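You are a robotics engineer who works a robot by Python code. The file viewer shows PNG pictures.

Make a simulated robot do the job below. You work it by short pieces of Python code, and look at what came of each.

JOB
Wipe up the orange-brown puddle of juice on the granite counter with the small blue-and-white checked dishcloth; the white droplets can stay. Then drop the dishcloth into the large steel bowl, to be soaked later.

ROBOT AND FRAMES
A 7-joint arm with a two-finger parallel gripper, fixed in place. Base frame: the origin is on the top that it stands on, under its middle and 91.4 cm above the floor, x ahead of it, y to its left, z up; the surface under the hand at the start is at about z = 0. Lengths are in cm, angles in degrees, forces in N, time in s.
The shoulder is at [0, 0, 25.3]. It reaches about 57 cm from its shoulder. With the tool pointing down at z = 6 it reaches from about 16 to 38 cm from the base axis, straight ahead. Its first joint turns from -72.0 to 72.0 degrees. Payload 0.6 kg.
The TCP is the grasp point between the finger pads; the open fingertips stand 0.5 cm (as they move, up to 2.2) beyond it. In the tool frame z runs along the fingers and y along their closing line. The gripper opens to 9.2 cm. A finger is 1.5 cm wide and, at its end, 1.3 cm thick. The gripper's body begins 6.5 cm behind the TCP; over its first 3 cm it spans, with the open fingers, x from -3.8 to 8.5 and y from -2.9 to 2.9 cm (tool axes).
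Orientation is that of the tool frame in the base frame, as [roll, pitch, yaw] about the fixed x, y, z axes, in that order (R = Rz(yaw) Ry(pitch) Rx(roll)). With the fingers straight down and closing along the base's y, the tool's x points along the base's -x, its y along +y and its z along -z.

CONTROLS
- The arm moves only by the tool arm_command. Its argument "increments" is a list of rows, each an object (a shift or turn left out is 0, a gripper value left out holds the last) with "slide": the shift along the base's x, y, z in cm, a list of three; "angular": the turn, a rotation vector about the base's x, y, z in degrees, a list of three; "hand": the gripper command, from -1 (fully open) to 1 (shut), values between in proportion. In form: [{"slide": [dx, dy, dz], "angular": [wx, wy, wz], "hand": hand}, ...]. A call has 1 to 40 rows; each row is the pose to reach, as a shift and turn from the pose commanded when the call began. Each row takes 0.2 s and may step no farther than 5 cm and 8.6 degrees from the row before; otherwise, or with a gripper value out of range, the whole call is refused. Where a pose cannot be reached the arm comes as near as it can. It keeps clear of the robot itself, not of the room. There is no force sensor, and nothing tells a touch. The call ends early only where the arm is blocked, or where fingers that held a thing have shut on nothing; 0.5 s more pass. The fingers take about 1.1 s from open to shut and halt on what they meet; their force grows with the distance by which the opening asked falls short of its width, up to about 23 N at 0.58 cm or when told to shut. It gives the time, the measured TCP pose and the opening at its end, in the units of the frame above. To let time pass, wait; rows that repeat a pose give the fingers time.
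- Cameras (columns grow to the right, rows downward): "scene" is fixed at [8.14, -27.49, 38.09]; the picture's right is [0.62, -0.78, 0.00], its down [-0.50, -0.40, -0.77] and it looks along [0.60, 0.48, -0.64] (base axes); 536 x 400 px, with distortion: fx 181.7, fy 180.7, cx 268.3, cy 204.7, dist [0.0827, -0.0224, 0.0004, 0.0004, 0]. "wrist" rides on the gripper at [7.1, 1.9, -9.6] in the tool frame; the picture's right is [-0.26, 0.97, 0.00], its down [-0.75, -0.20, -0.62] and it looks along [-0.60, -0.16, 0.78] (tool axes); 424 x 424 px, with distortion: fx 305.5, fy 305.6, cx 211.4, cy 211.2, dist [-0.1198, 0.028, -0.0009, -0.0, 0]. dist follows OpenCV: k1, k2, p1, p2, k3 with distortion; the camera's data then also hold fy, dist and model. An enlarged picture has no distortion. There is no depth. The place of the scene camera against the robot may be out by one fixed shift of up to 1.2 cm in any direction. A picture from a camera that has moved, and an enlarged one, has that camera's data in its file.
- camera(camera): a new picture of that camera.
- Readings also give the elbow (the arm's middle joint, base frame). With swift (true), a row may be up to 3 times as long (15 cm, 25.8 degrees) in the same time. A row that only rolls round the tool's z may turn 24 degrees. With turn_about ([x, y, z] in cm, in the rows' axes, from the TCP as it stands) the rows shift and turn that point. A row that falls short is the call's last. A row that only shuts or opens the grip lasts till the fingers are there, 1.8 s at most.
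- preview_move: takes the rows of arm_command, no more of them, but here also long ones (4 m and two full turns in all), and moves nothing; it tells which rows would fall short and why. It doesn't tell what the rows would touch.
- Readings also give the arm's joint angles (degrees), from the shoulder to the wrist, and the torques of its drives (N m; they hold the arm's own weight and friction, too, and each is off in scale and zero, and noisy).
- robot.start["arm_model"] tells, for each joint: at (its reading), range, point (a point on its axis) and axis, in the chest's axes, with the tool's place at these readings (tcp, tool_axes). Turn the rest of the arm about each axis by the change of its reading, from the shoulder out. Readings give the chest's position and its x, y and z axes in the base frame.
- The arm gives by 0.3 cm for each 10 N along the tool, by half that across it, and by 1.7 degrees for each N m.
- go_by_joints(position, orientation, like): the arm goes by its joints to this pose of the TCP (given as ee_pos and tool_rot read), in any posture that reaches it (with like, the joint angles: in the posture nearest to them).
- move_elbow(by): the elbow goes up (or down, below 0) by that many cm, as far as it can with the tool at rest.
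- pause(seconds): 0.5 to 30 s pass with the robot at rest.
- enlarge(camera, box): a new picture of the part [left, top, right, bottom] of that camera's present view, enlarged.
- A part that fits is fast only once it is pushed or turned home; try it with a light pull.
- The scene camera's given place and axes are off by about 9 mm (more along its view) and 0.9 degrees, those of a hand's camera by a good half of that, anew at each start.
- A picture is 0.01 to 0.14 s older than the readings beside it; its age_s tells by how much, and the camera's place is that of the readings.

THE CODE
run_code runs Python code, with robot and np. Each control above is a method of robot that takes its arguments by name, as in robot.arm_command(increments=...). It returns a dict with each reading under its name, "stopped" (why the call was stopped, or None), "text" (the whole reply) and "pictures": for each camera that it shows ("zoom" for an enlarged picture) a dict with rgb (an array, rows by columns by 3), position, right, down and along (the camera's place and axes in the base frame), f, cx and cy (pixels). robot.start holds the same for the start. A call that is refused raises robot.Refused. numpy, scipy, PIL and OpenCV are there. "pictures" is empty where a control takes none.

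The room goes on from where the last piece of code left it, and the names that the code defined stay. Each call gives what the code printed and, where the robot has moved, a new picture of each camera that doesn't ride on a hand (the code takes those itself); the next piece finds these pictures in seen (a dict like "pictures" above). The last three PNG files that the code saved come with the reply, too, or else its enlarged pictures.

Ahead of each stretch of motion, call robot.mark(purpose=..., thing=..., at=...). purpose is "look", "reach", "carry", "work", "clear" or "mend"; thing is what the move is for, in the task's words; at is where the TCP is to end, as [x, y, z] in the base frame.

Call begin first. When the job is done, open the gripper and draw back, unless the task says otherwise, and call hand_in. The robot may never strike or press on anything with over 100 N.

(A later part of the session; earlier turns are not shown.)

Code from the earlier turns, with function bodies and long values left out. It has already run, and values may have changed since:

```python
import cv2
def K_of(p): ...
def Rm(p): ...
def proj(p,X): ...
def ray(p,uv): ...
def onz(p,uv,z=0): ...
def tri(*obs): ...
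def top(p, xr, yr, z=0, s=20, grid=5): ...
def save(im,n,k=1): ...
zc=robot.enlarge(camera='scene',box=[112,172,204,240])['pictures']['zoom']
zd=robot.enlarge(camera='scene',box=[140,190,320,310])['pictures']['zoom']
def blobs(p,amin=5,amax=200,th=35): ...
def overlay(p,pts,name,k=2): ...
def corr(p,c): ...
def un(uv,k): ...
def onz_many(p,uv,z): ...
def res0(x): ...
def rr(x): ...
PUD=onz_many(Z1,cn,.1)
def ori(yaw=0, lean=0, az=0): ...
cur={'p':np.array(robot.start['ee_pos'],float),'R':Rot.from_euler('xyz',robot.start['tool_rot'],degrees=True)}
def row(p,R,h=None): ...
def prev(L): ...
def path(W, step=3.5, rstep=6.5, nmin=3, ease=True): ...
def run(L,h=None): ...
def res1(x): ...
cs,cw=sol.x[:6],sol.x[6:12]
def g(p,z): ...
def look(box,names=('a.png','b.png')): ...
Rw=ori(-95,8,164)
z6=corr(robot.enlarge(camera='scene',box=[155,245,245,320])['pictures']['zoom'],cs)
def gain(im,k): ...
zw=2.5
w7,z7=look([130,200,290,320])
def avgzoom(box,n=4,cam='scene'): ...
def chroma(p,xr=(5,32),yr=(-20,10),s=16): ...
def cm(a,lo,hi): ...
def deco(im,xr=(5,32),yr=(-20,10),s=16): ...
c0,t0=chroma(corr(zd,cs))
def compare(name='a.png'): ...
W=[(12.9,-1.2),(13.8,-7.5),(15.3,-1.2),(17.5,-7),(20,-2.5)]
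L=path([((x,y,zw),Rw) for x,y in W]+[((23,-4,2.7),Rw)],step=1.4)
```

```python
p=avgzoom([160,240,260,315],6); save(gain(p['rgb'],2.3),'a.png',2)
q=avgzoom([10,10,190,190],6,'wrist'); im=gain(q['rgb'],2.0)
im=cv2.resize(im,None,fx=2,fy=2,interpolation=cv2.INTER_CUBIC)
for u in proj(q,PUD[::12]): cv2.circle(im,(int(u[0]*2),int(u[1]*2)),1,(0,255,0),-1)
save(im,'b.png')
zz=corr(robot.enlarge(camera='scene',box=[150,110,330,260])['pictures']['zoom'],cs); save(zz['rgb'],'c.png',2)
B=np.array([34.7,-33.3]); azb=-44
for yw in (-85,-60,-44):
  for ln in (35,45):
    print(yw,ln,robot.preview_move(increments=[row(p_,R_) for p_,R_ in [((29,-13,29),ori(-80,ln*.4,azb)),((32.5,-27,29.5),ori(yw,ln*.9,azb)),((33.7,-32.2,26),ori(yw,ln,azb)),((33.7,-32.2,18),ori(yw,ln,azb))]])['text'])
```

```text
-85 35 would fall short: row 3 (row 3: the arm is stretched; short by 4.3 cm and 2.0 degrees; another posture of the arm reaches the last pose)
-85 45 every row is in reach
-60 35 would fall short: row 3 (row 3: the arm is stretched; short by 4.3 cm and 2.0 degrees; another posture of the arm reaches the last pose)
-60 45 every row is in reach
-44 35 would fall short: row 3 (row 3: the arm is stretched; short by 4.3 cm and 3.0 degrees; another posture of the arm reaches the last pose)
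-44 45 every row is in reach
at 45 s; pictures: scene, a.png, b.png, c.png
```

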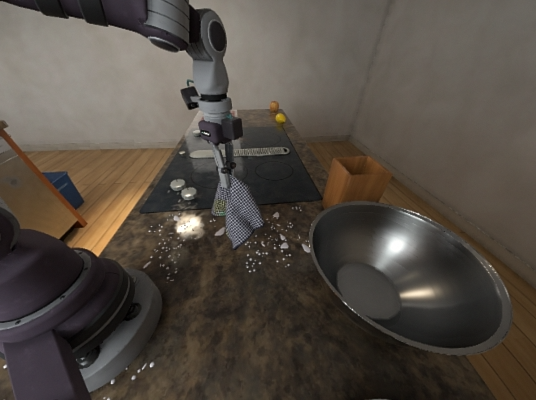

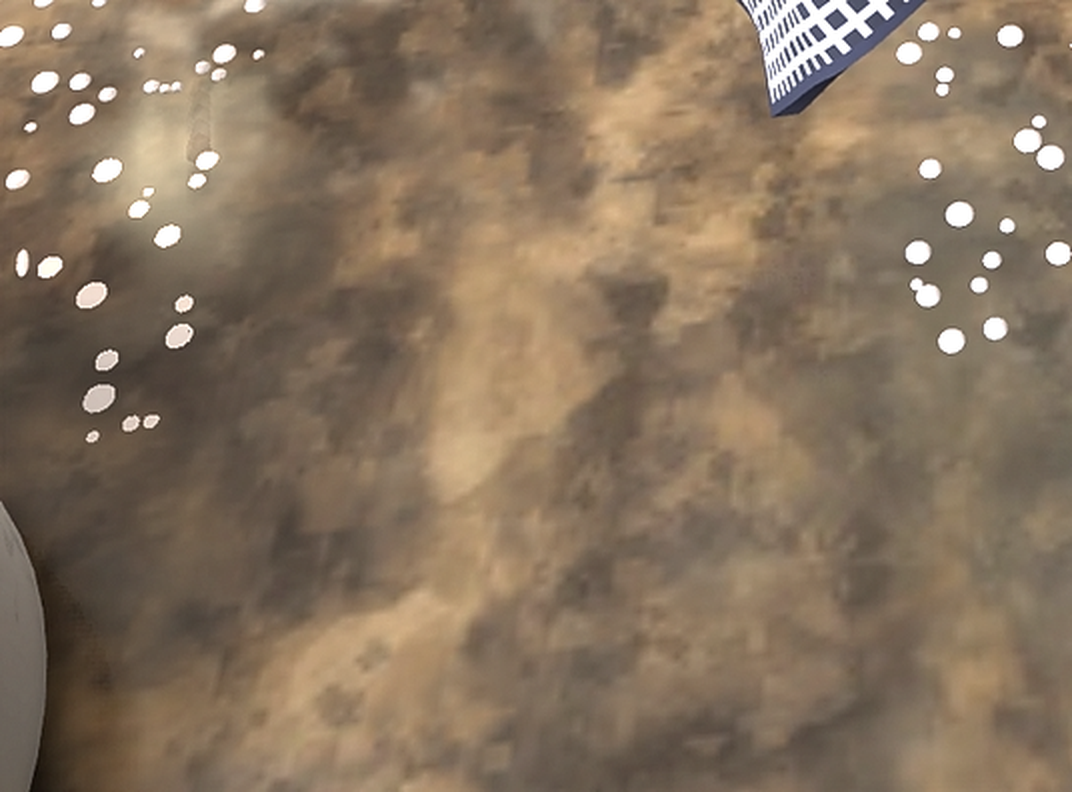

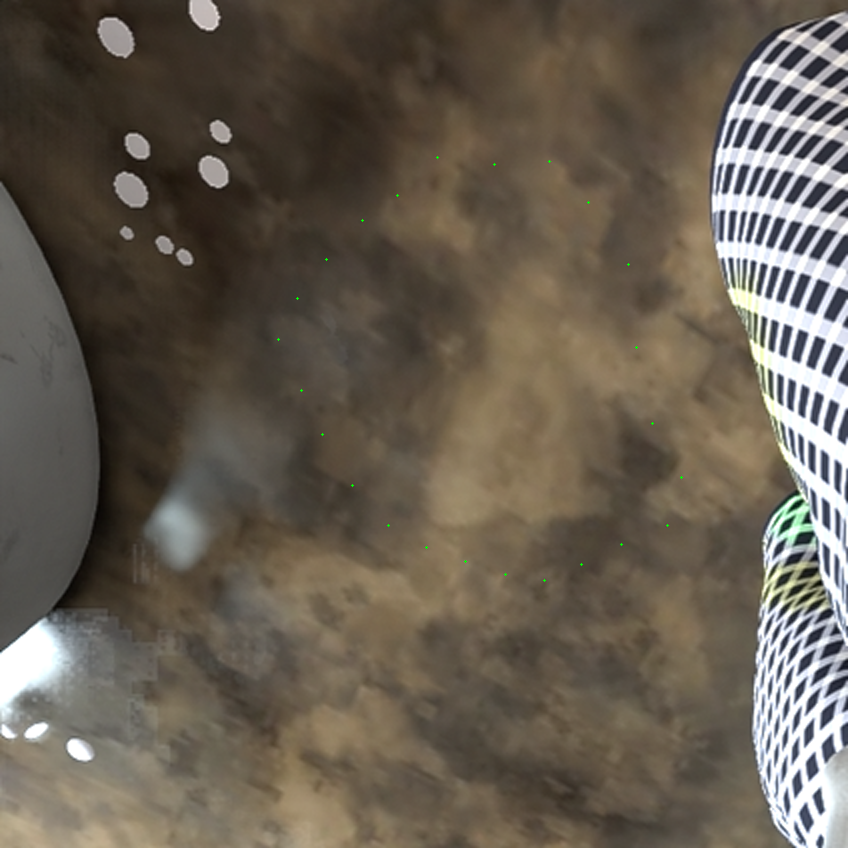

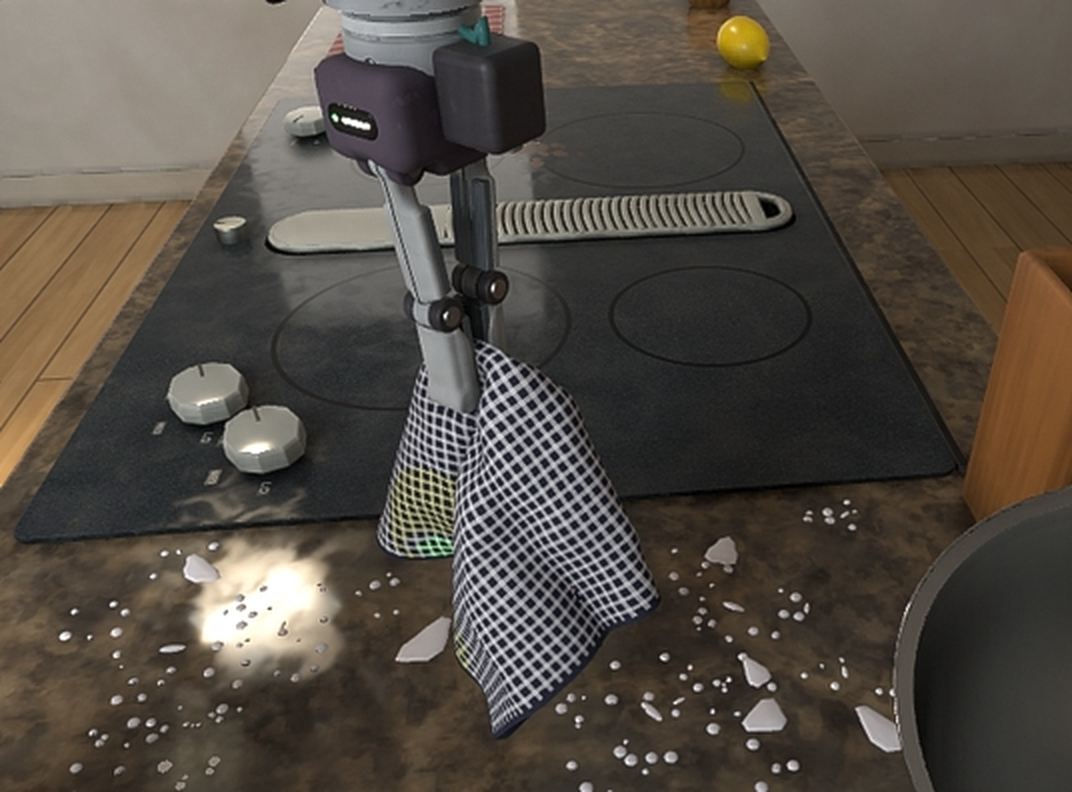

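```python
def ch2(p):
    q=dict(p); q['rgb']=p['rgb'].astype(np.float32)
    t=cv2.GaussianBlur(top(q,(5,32),(-20,10),0,16,0),(0,0),2); t=np.maximum(t,0)+1
    return np.log(t[...,0]/t[...,1]),t
a_,ta=ch2(q); b_,tb=ch2(p); c_,tc=ch2(z6)
save(np.vstack([np.hstack([deco(cm(a_,.05,.35)),deco(cm(b_,.05,.35))]),np.hstack([deco(gain(ta,2)),deco(cm(c_,.05,.35))])]),'a.png')
```

```text
at 45 s; pictures: a.png
```

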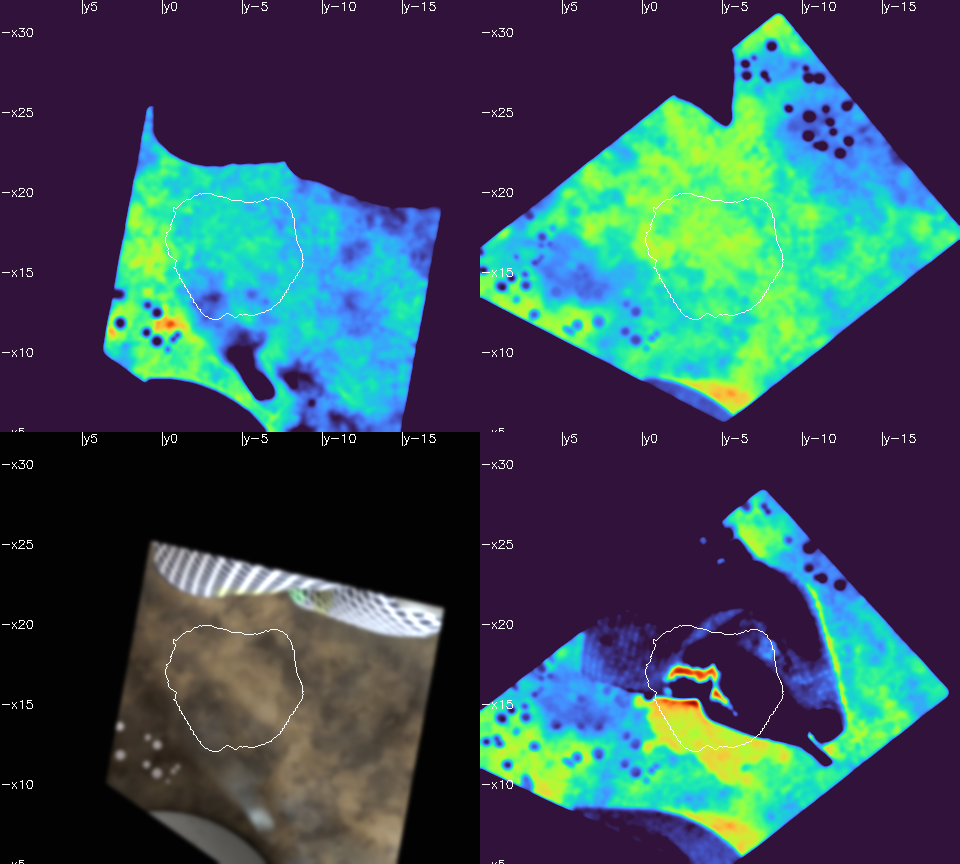

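```python
D=(32.9,-31.6,19.5)
L=path([((27.5,-9.5,27.5),ori(-75,13,azb)),((30.3,-21,31),ori(-55,32,azb)),((32.4,-30,28),ori(-44,42,azb)),(D,ori(-44,40,azb))],step=2.8)
pv=robot.preview_move(increments=[row(p_,R_) for p_,R_ in L]); print(len(L),pv['text'])
if 'every row' in pv['text']:
    robot.mark(purpose='carry',thing='dishcloth into the large steel bowl',at=list(D))
    r=run(L,1)
    w9,z9=look([270,150,536,370])
```

```text
17 every row is in reach
time_s: 48.4
ee_pos: [32.94, -31.73, 19.7]
tool_rot: [-179.9, 40.2, 136.3]
finger_gap: 0.26
joint angles: [28.2, 52.0, -44.3, 56.6, -38.6, 26.0, 32.2]
joint torques: [-0.12, -5.03, -1.16, -1.92, 0.39, -0.47, -0.05]
elbow: [13.12, -8.7, 35.75]
joints allow a turn about the tool's z of: [270.0, -270.0]
chest position: [-0.02, 0.03, 25.25]
chest axes: [[1.0, 0.0, 0.0], [0.0, 1.0, 0.0], [0.0, 0.0, 1.0]]
cmd [ 32.9 -31.6  19.5]
at 49 s; pictures: scene, a.png, b.png
```

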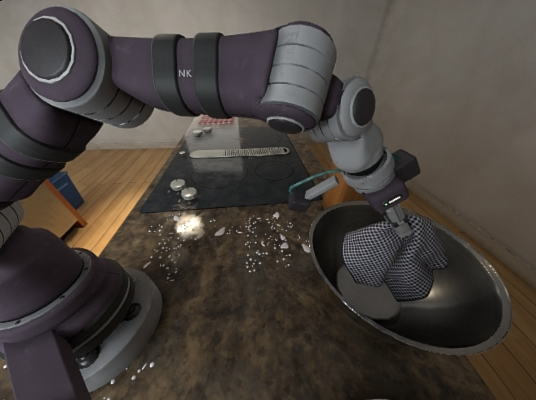

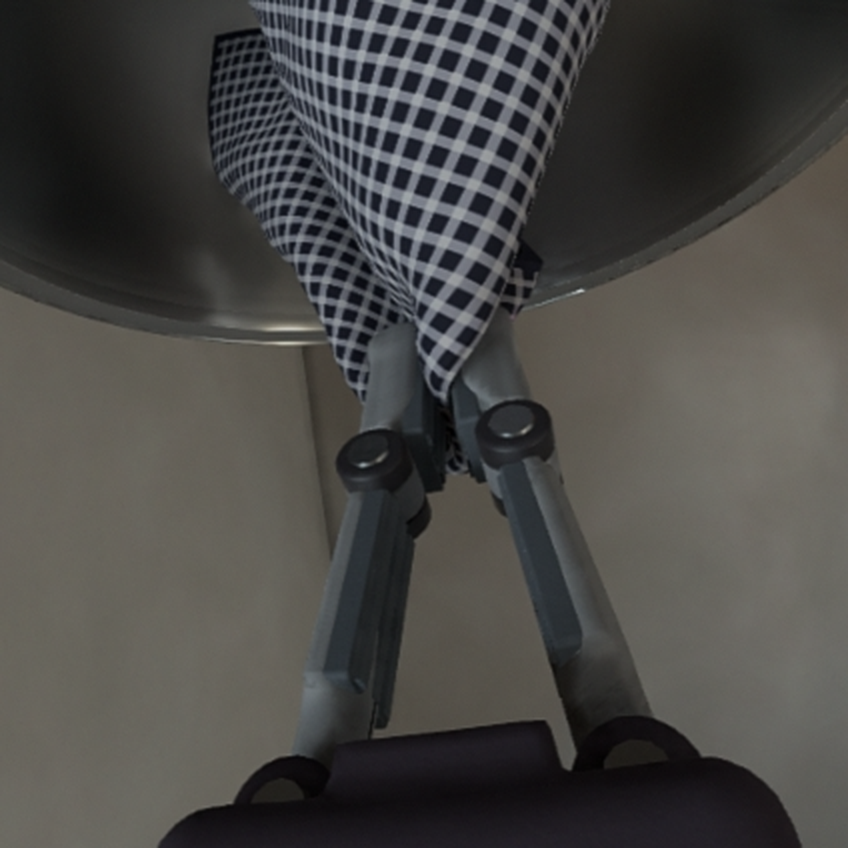

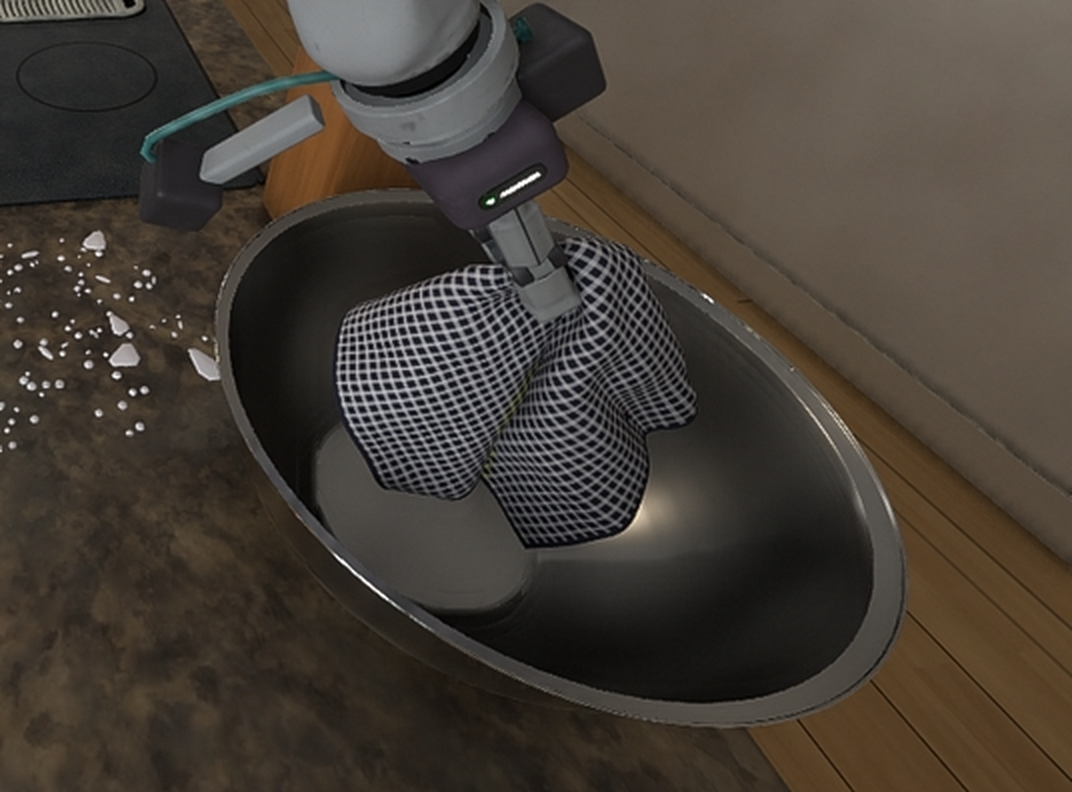

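```python
E=(25,-20,30)
robot.mark(purpose='clear',thing='dishcloth in the large steel bowl',at=list(E))
L=[(cur['p'].copy(),cur['R'])]+path([(E,ori(-44,20,azb))],step=3)
r=run(L,-1)
w10,z10=look([270,150,536,370])
c3,t3=compare('c.png')
```

```text
time_s: 52.8
ee_pos: [25.0, -20.13, 29.93]
tool_rot: [179.9, 19.9, 136.1]
finger_gap: 9.17
joint angles: [29.1, 20.3, -25.9, 61.0, -50.8, 74.9, 43.7]
joint torques: [0.29, -3.2, -0.34, -2.35, 0.23, -0.11, -0.04]
elbow: [7.0, -4.96, 42.33]
joints allow a turn about the tool's z of: [240.0, -250.0]
chest position: [-0.02, 0.03, 25.25]
chest axes: [[1.0, 0.0, 0.0], [0.0, 1.0, 0.0], [0.0, 0.0, 1.0]]
cmd [ 25. -20.  30.]
at 53 s; pictures: scene, a.png, b.png, c.png
```

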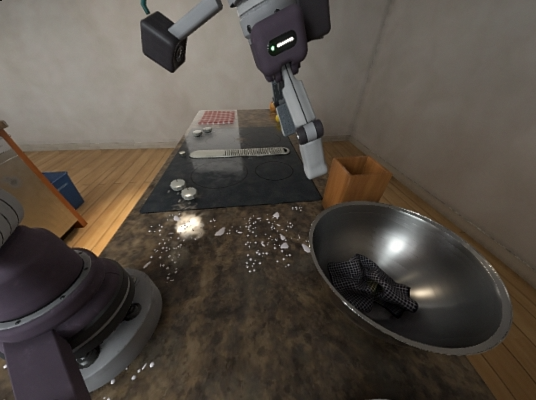

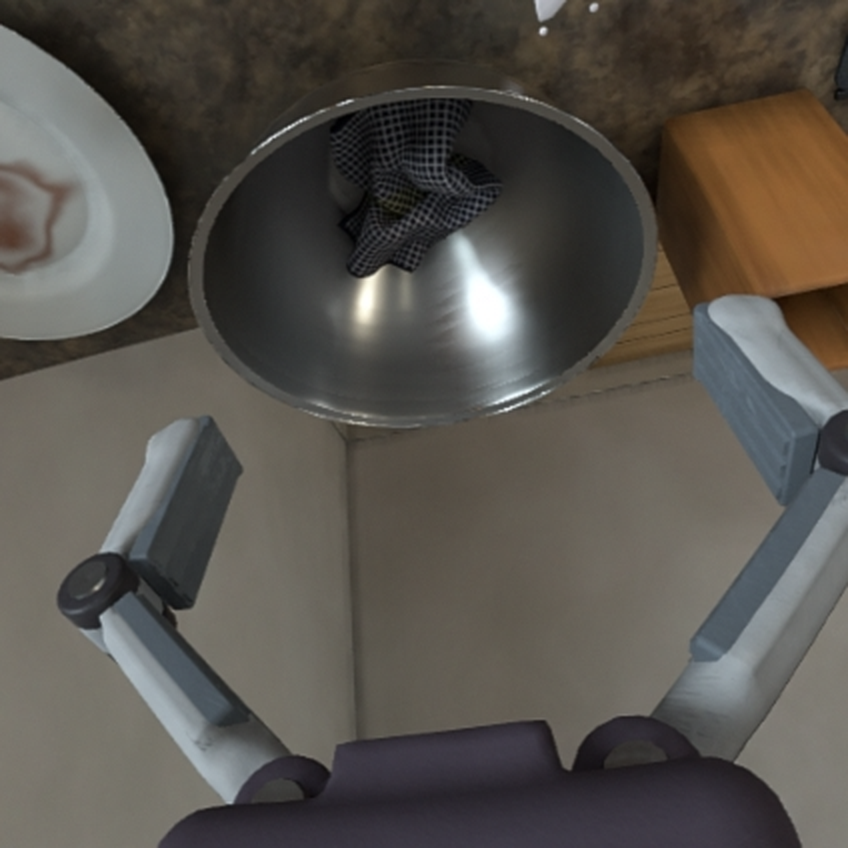

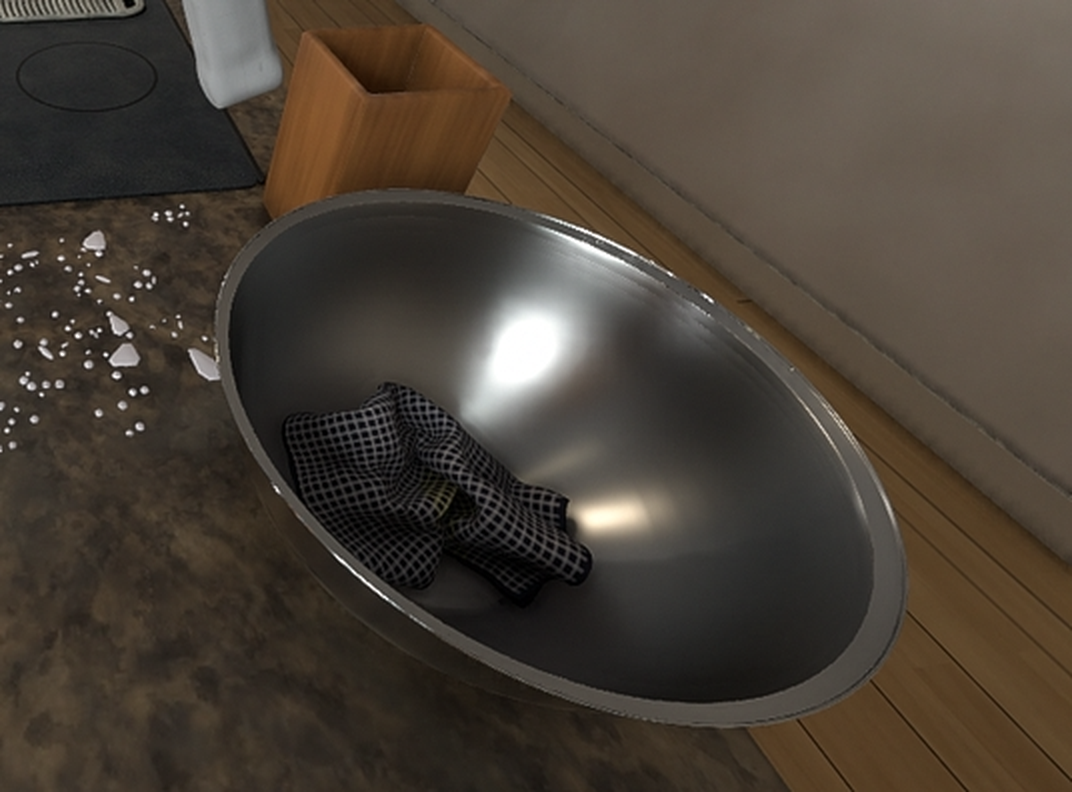

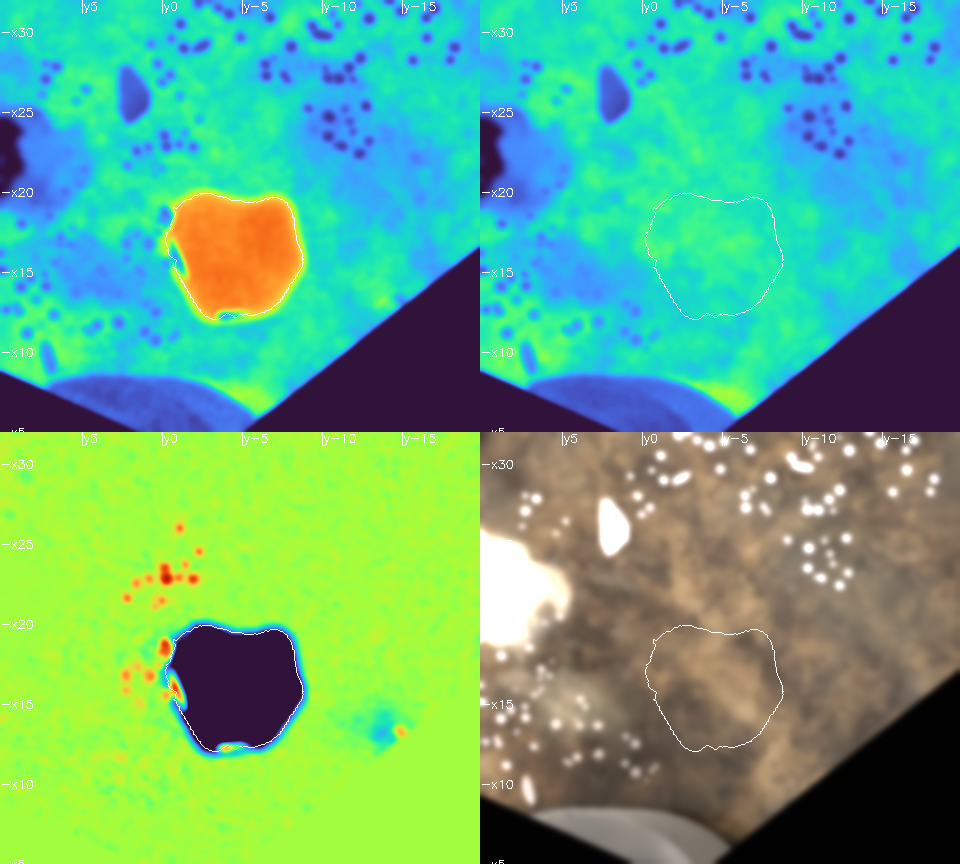

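```python
zc2=robot.enlarge(camera='scene',box=[112,172,204,240])['pictures']['zoom']
save(np.hstack([zc['rgb'],zc2['rgb']]),'a.png')
```

```text
at 53 s; pictures: a.png
```

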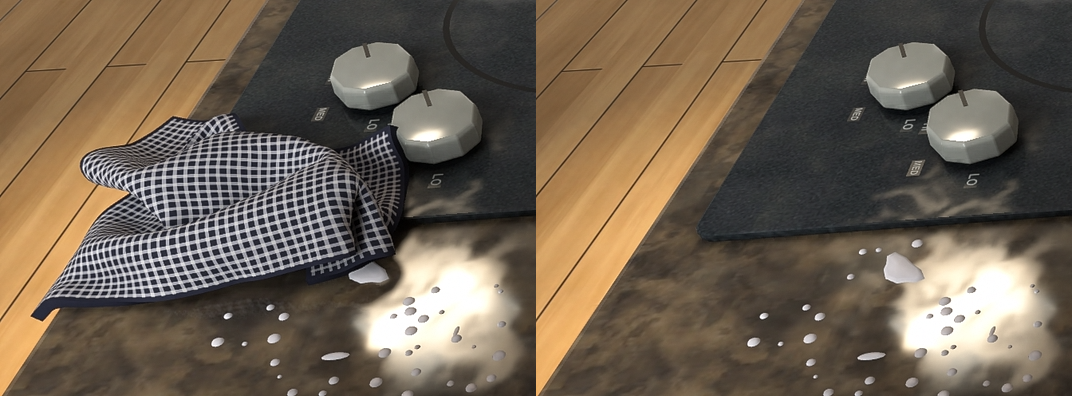

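Request:
hand_in()

```text
Handed in.
```

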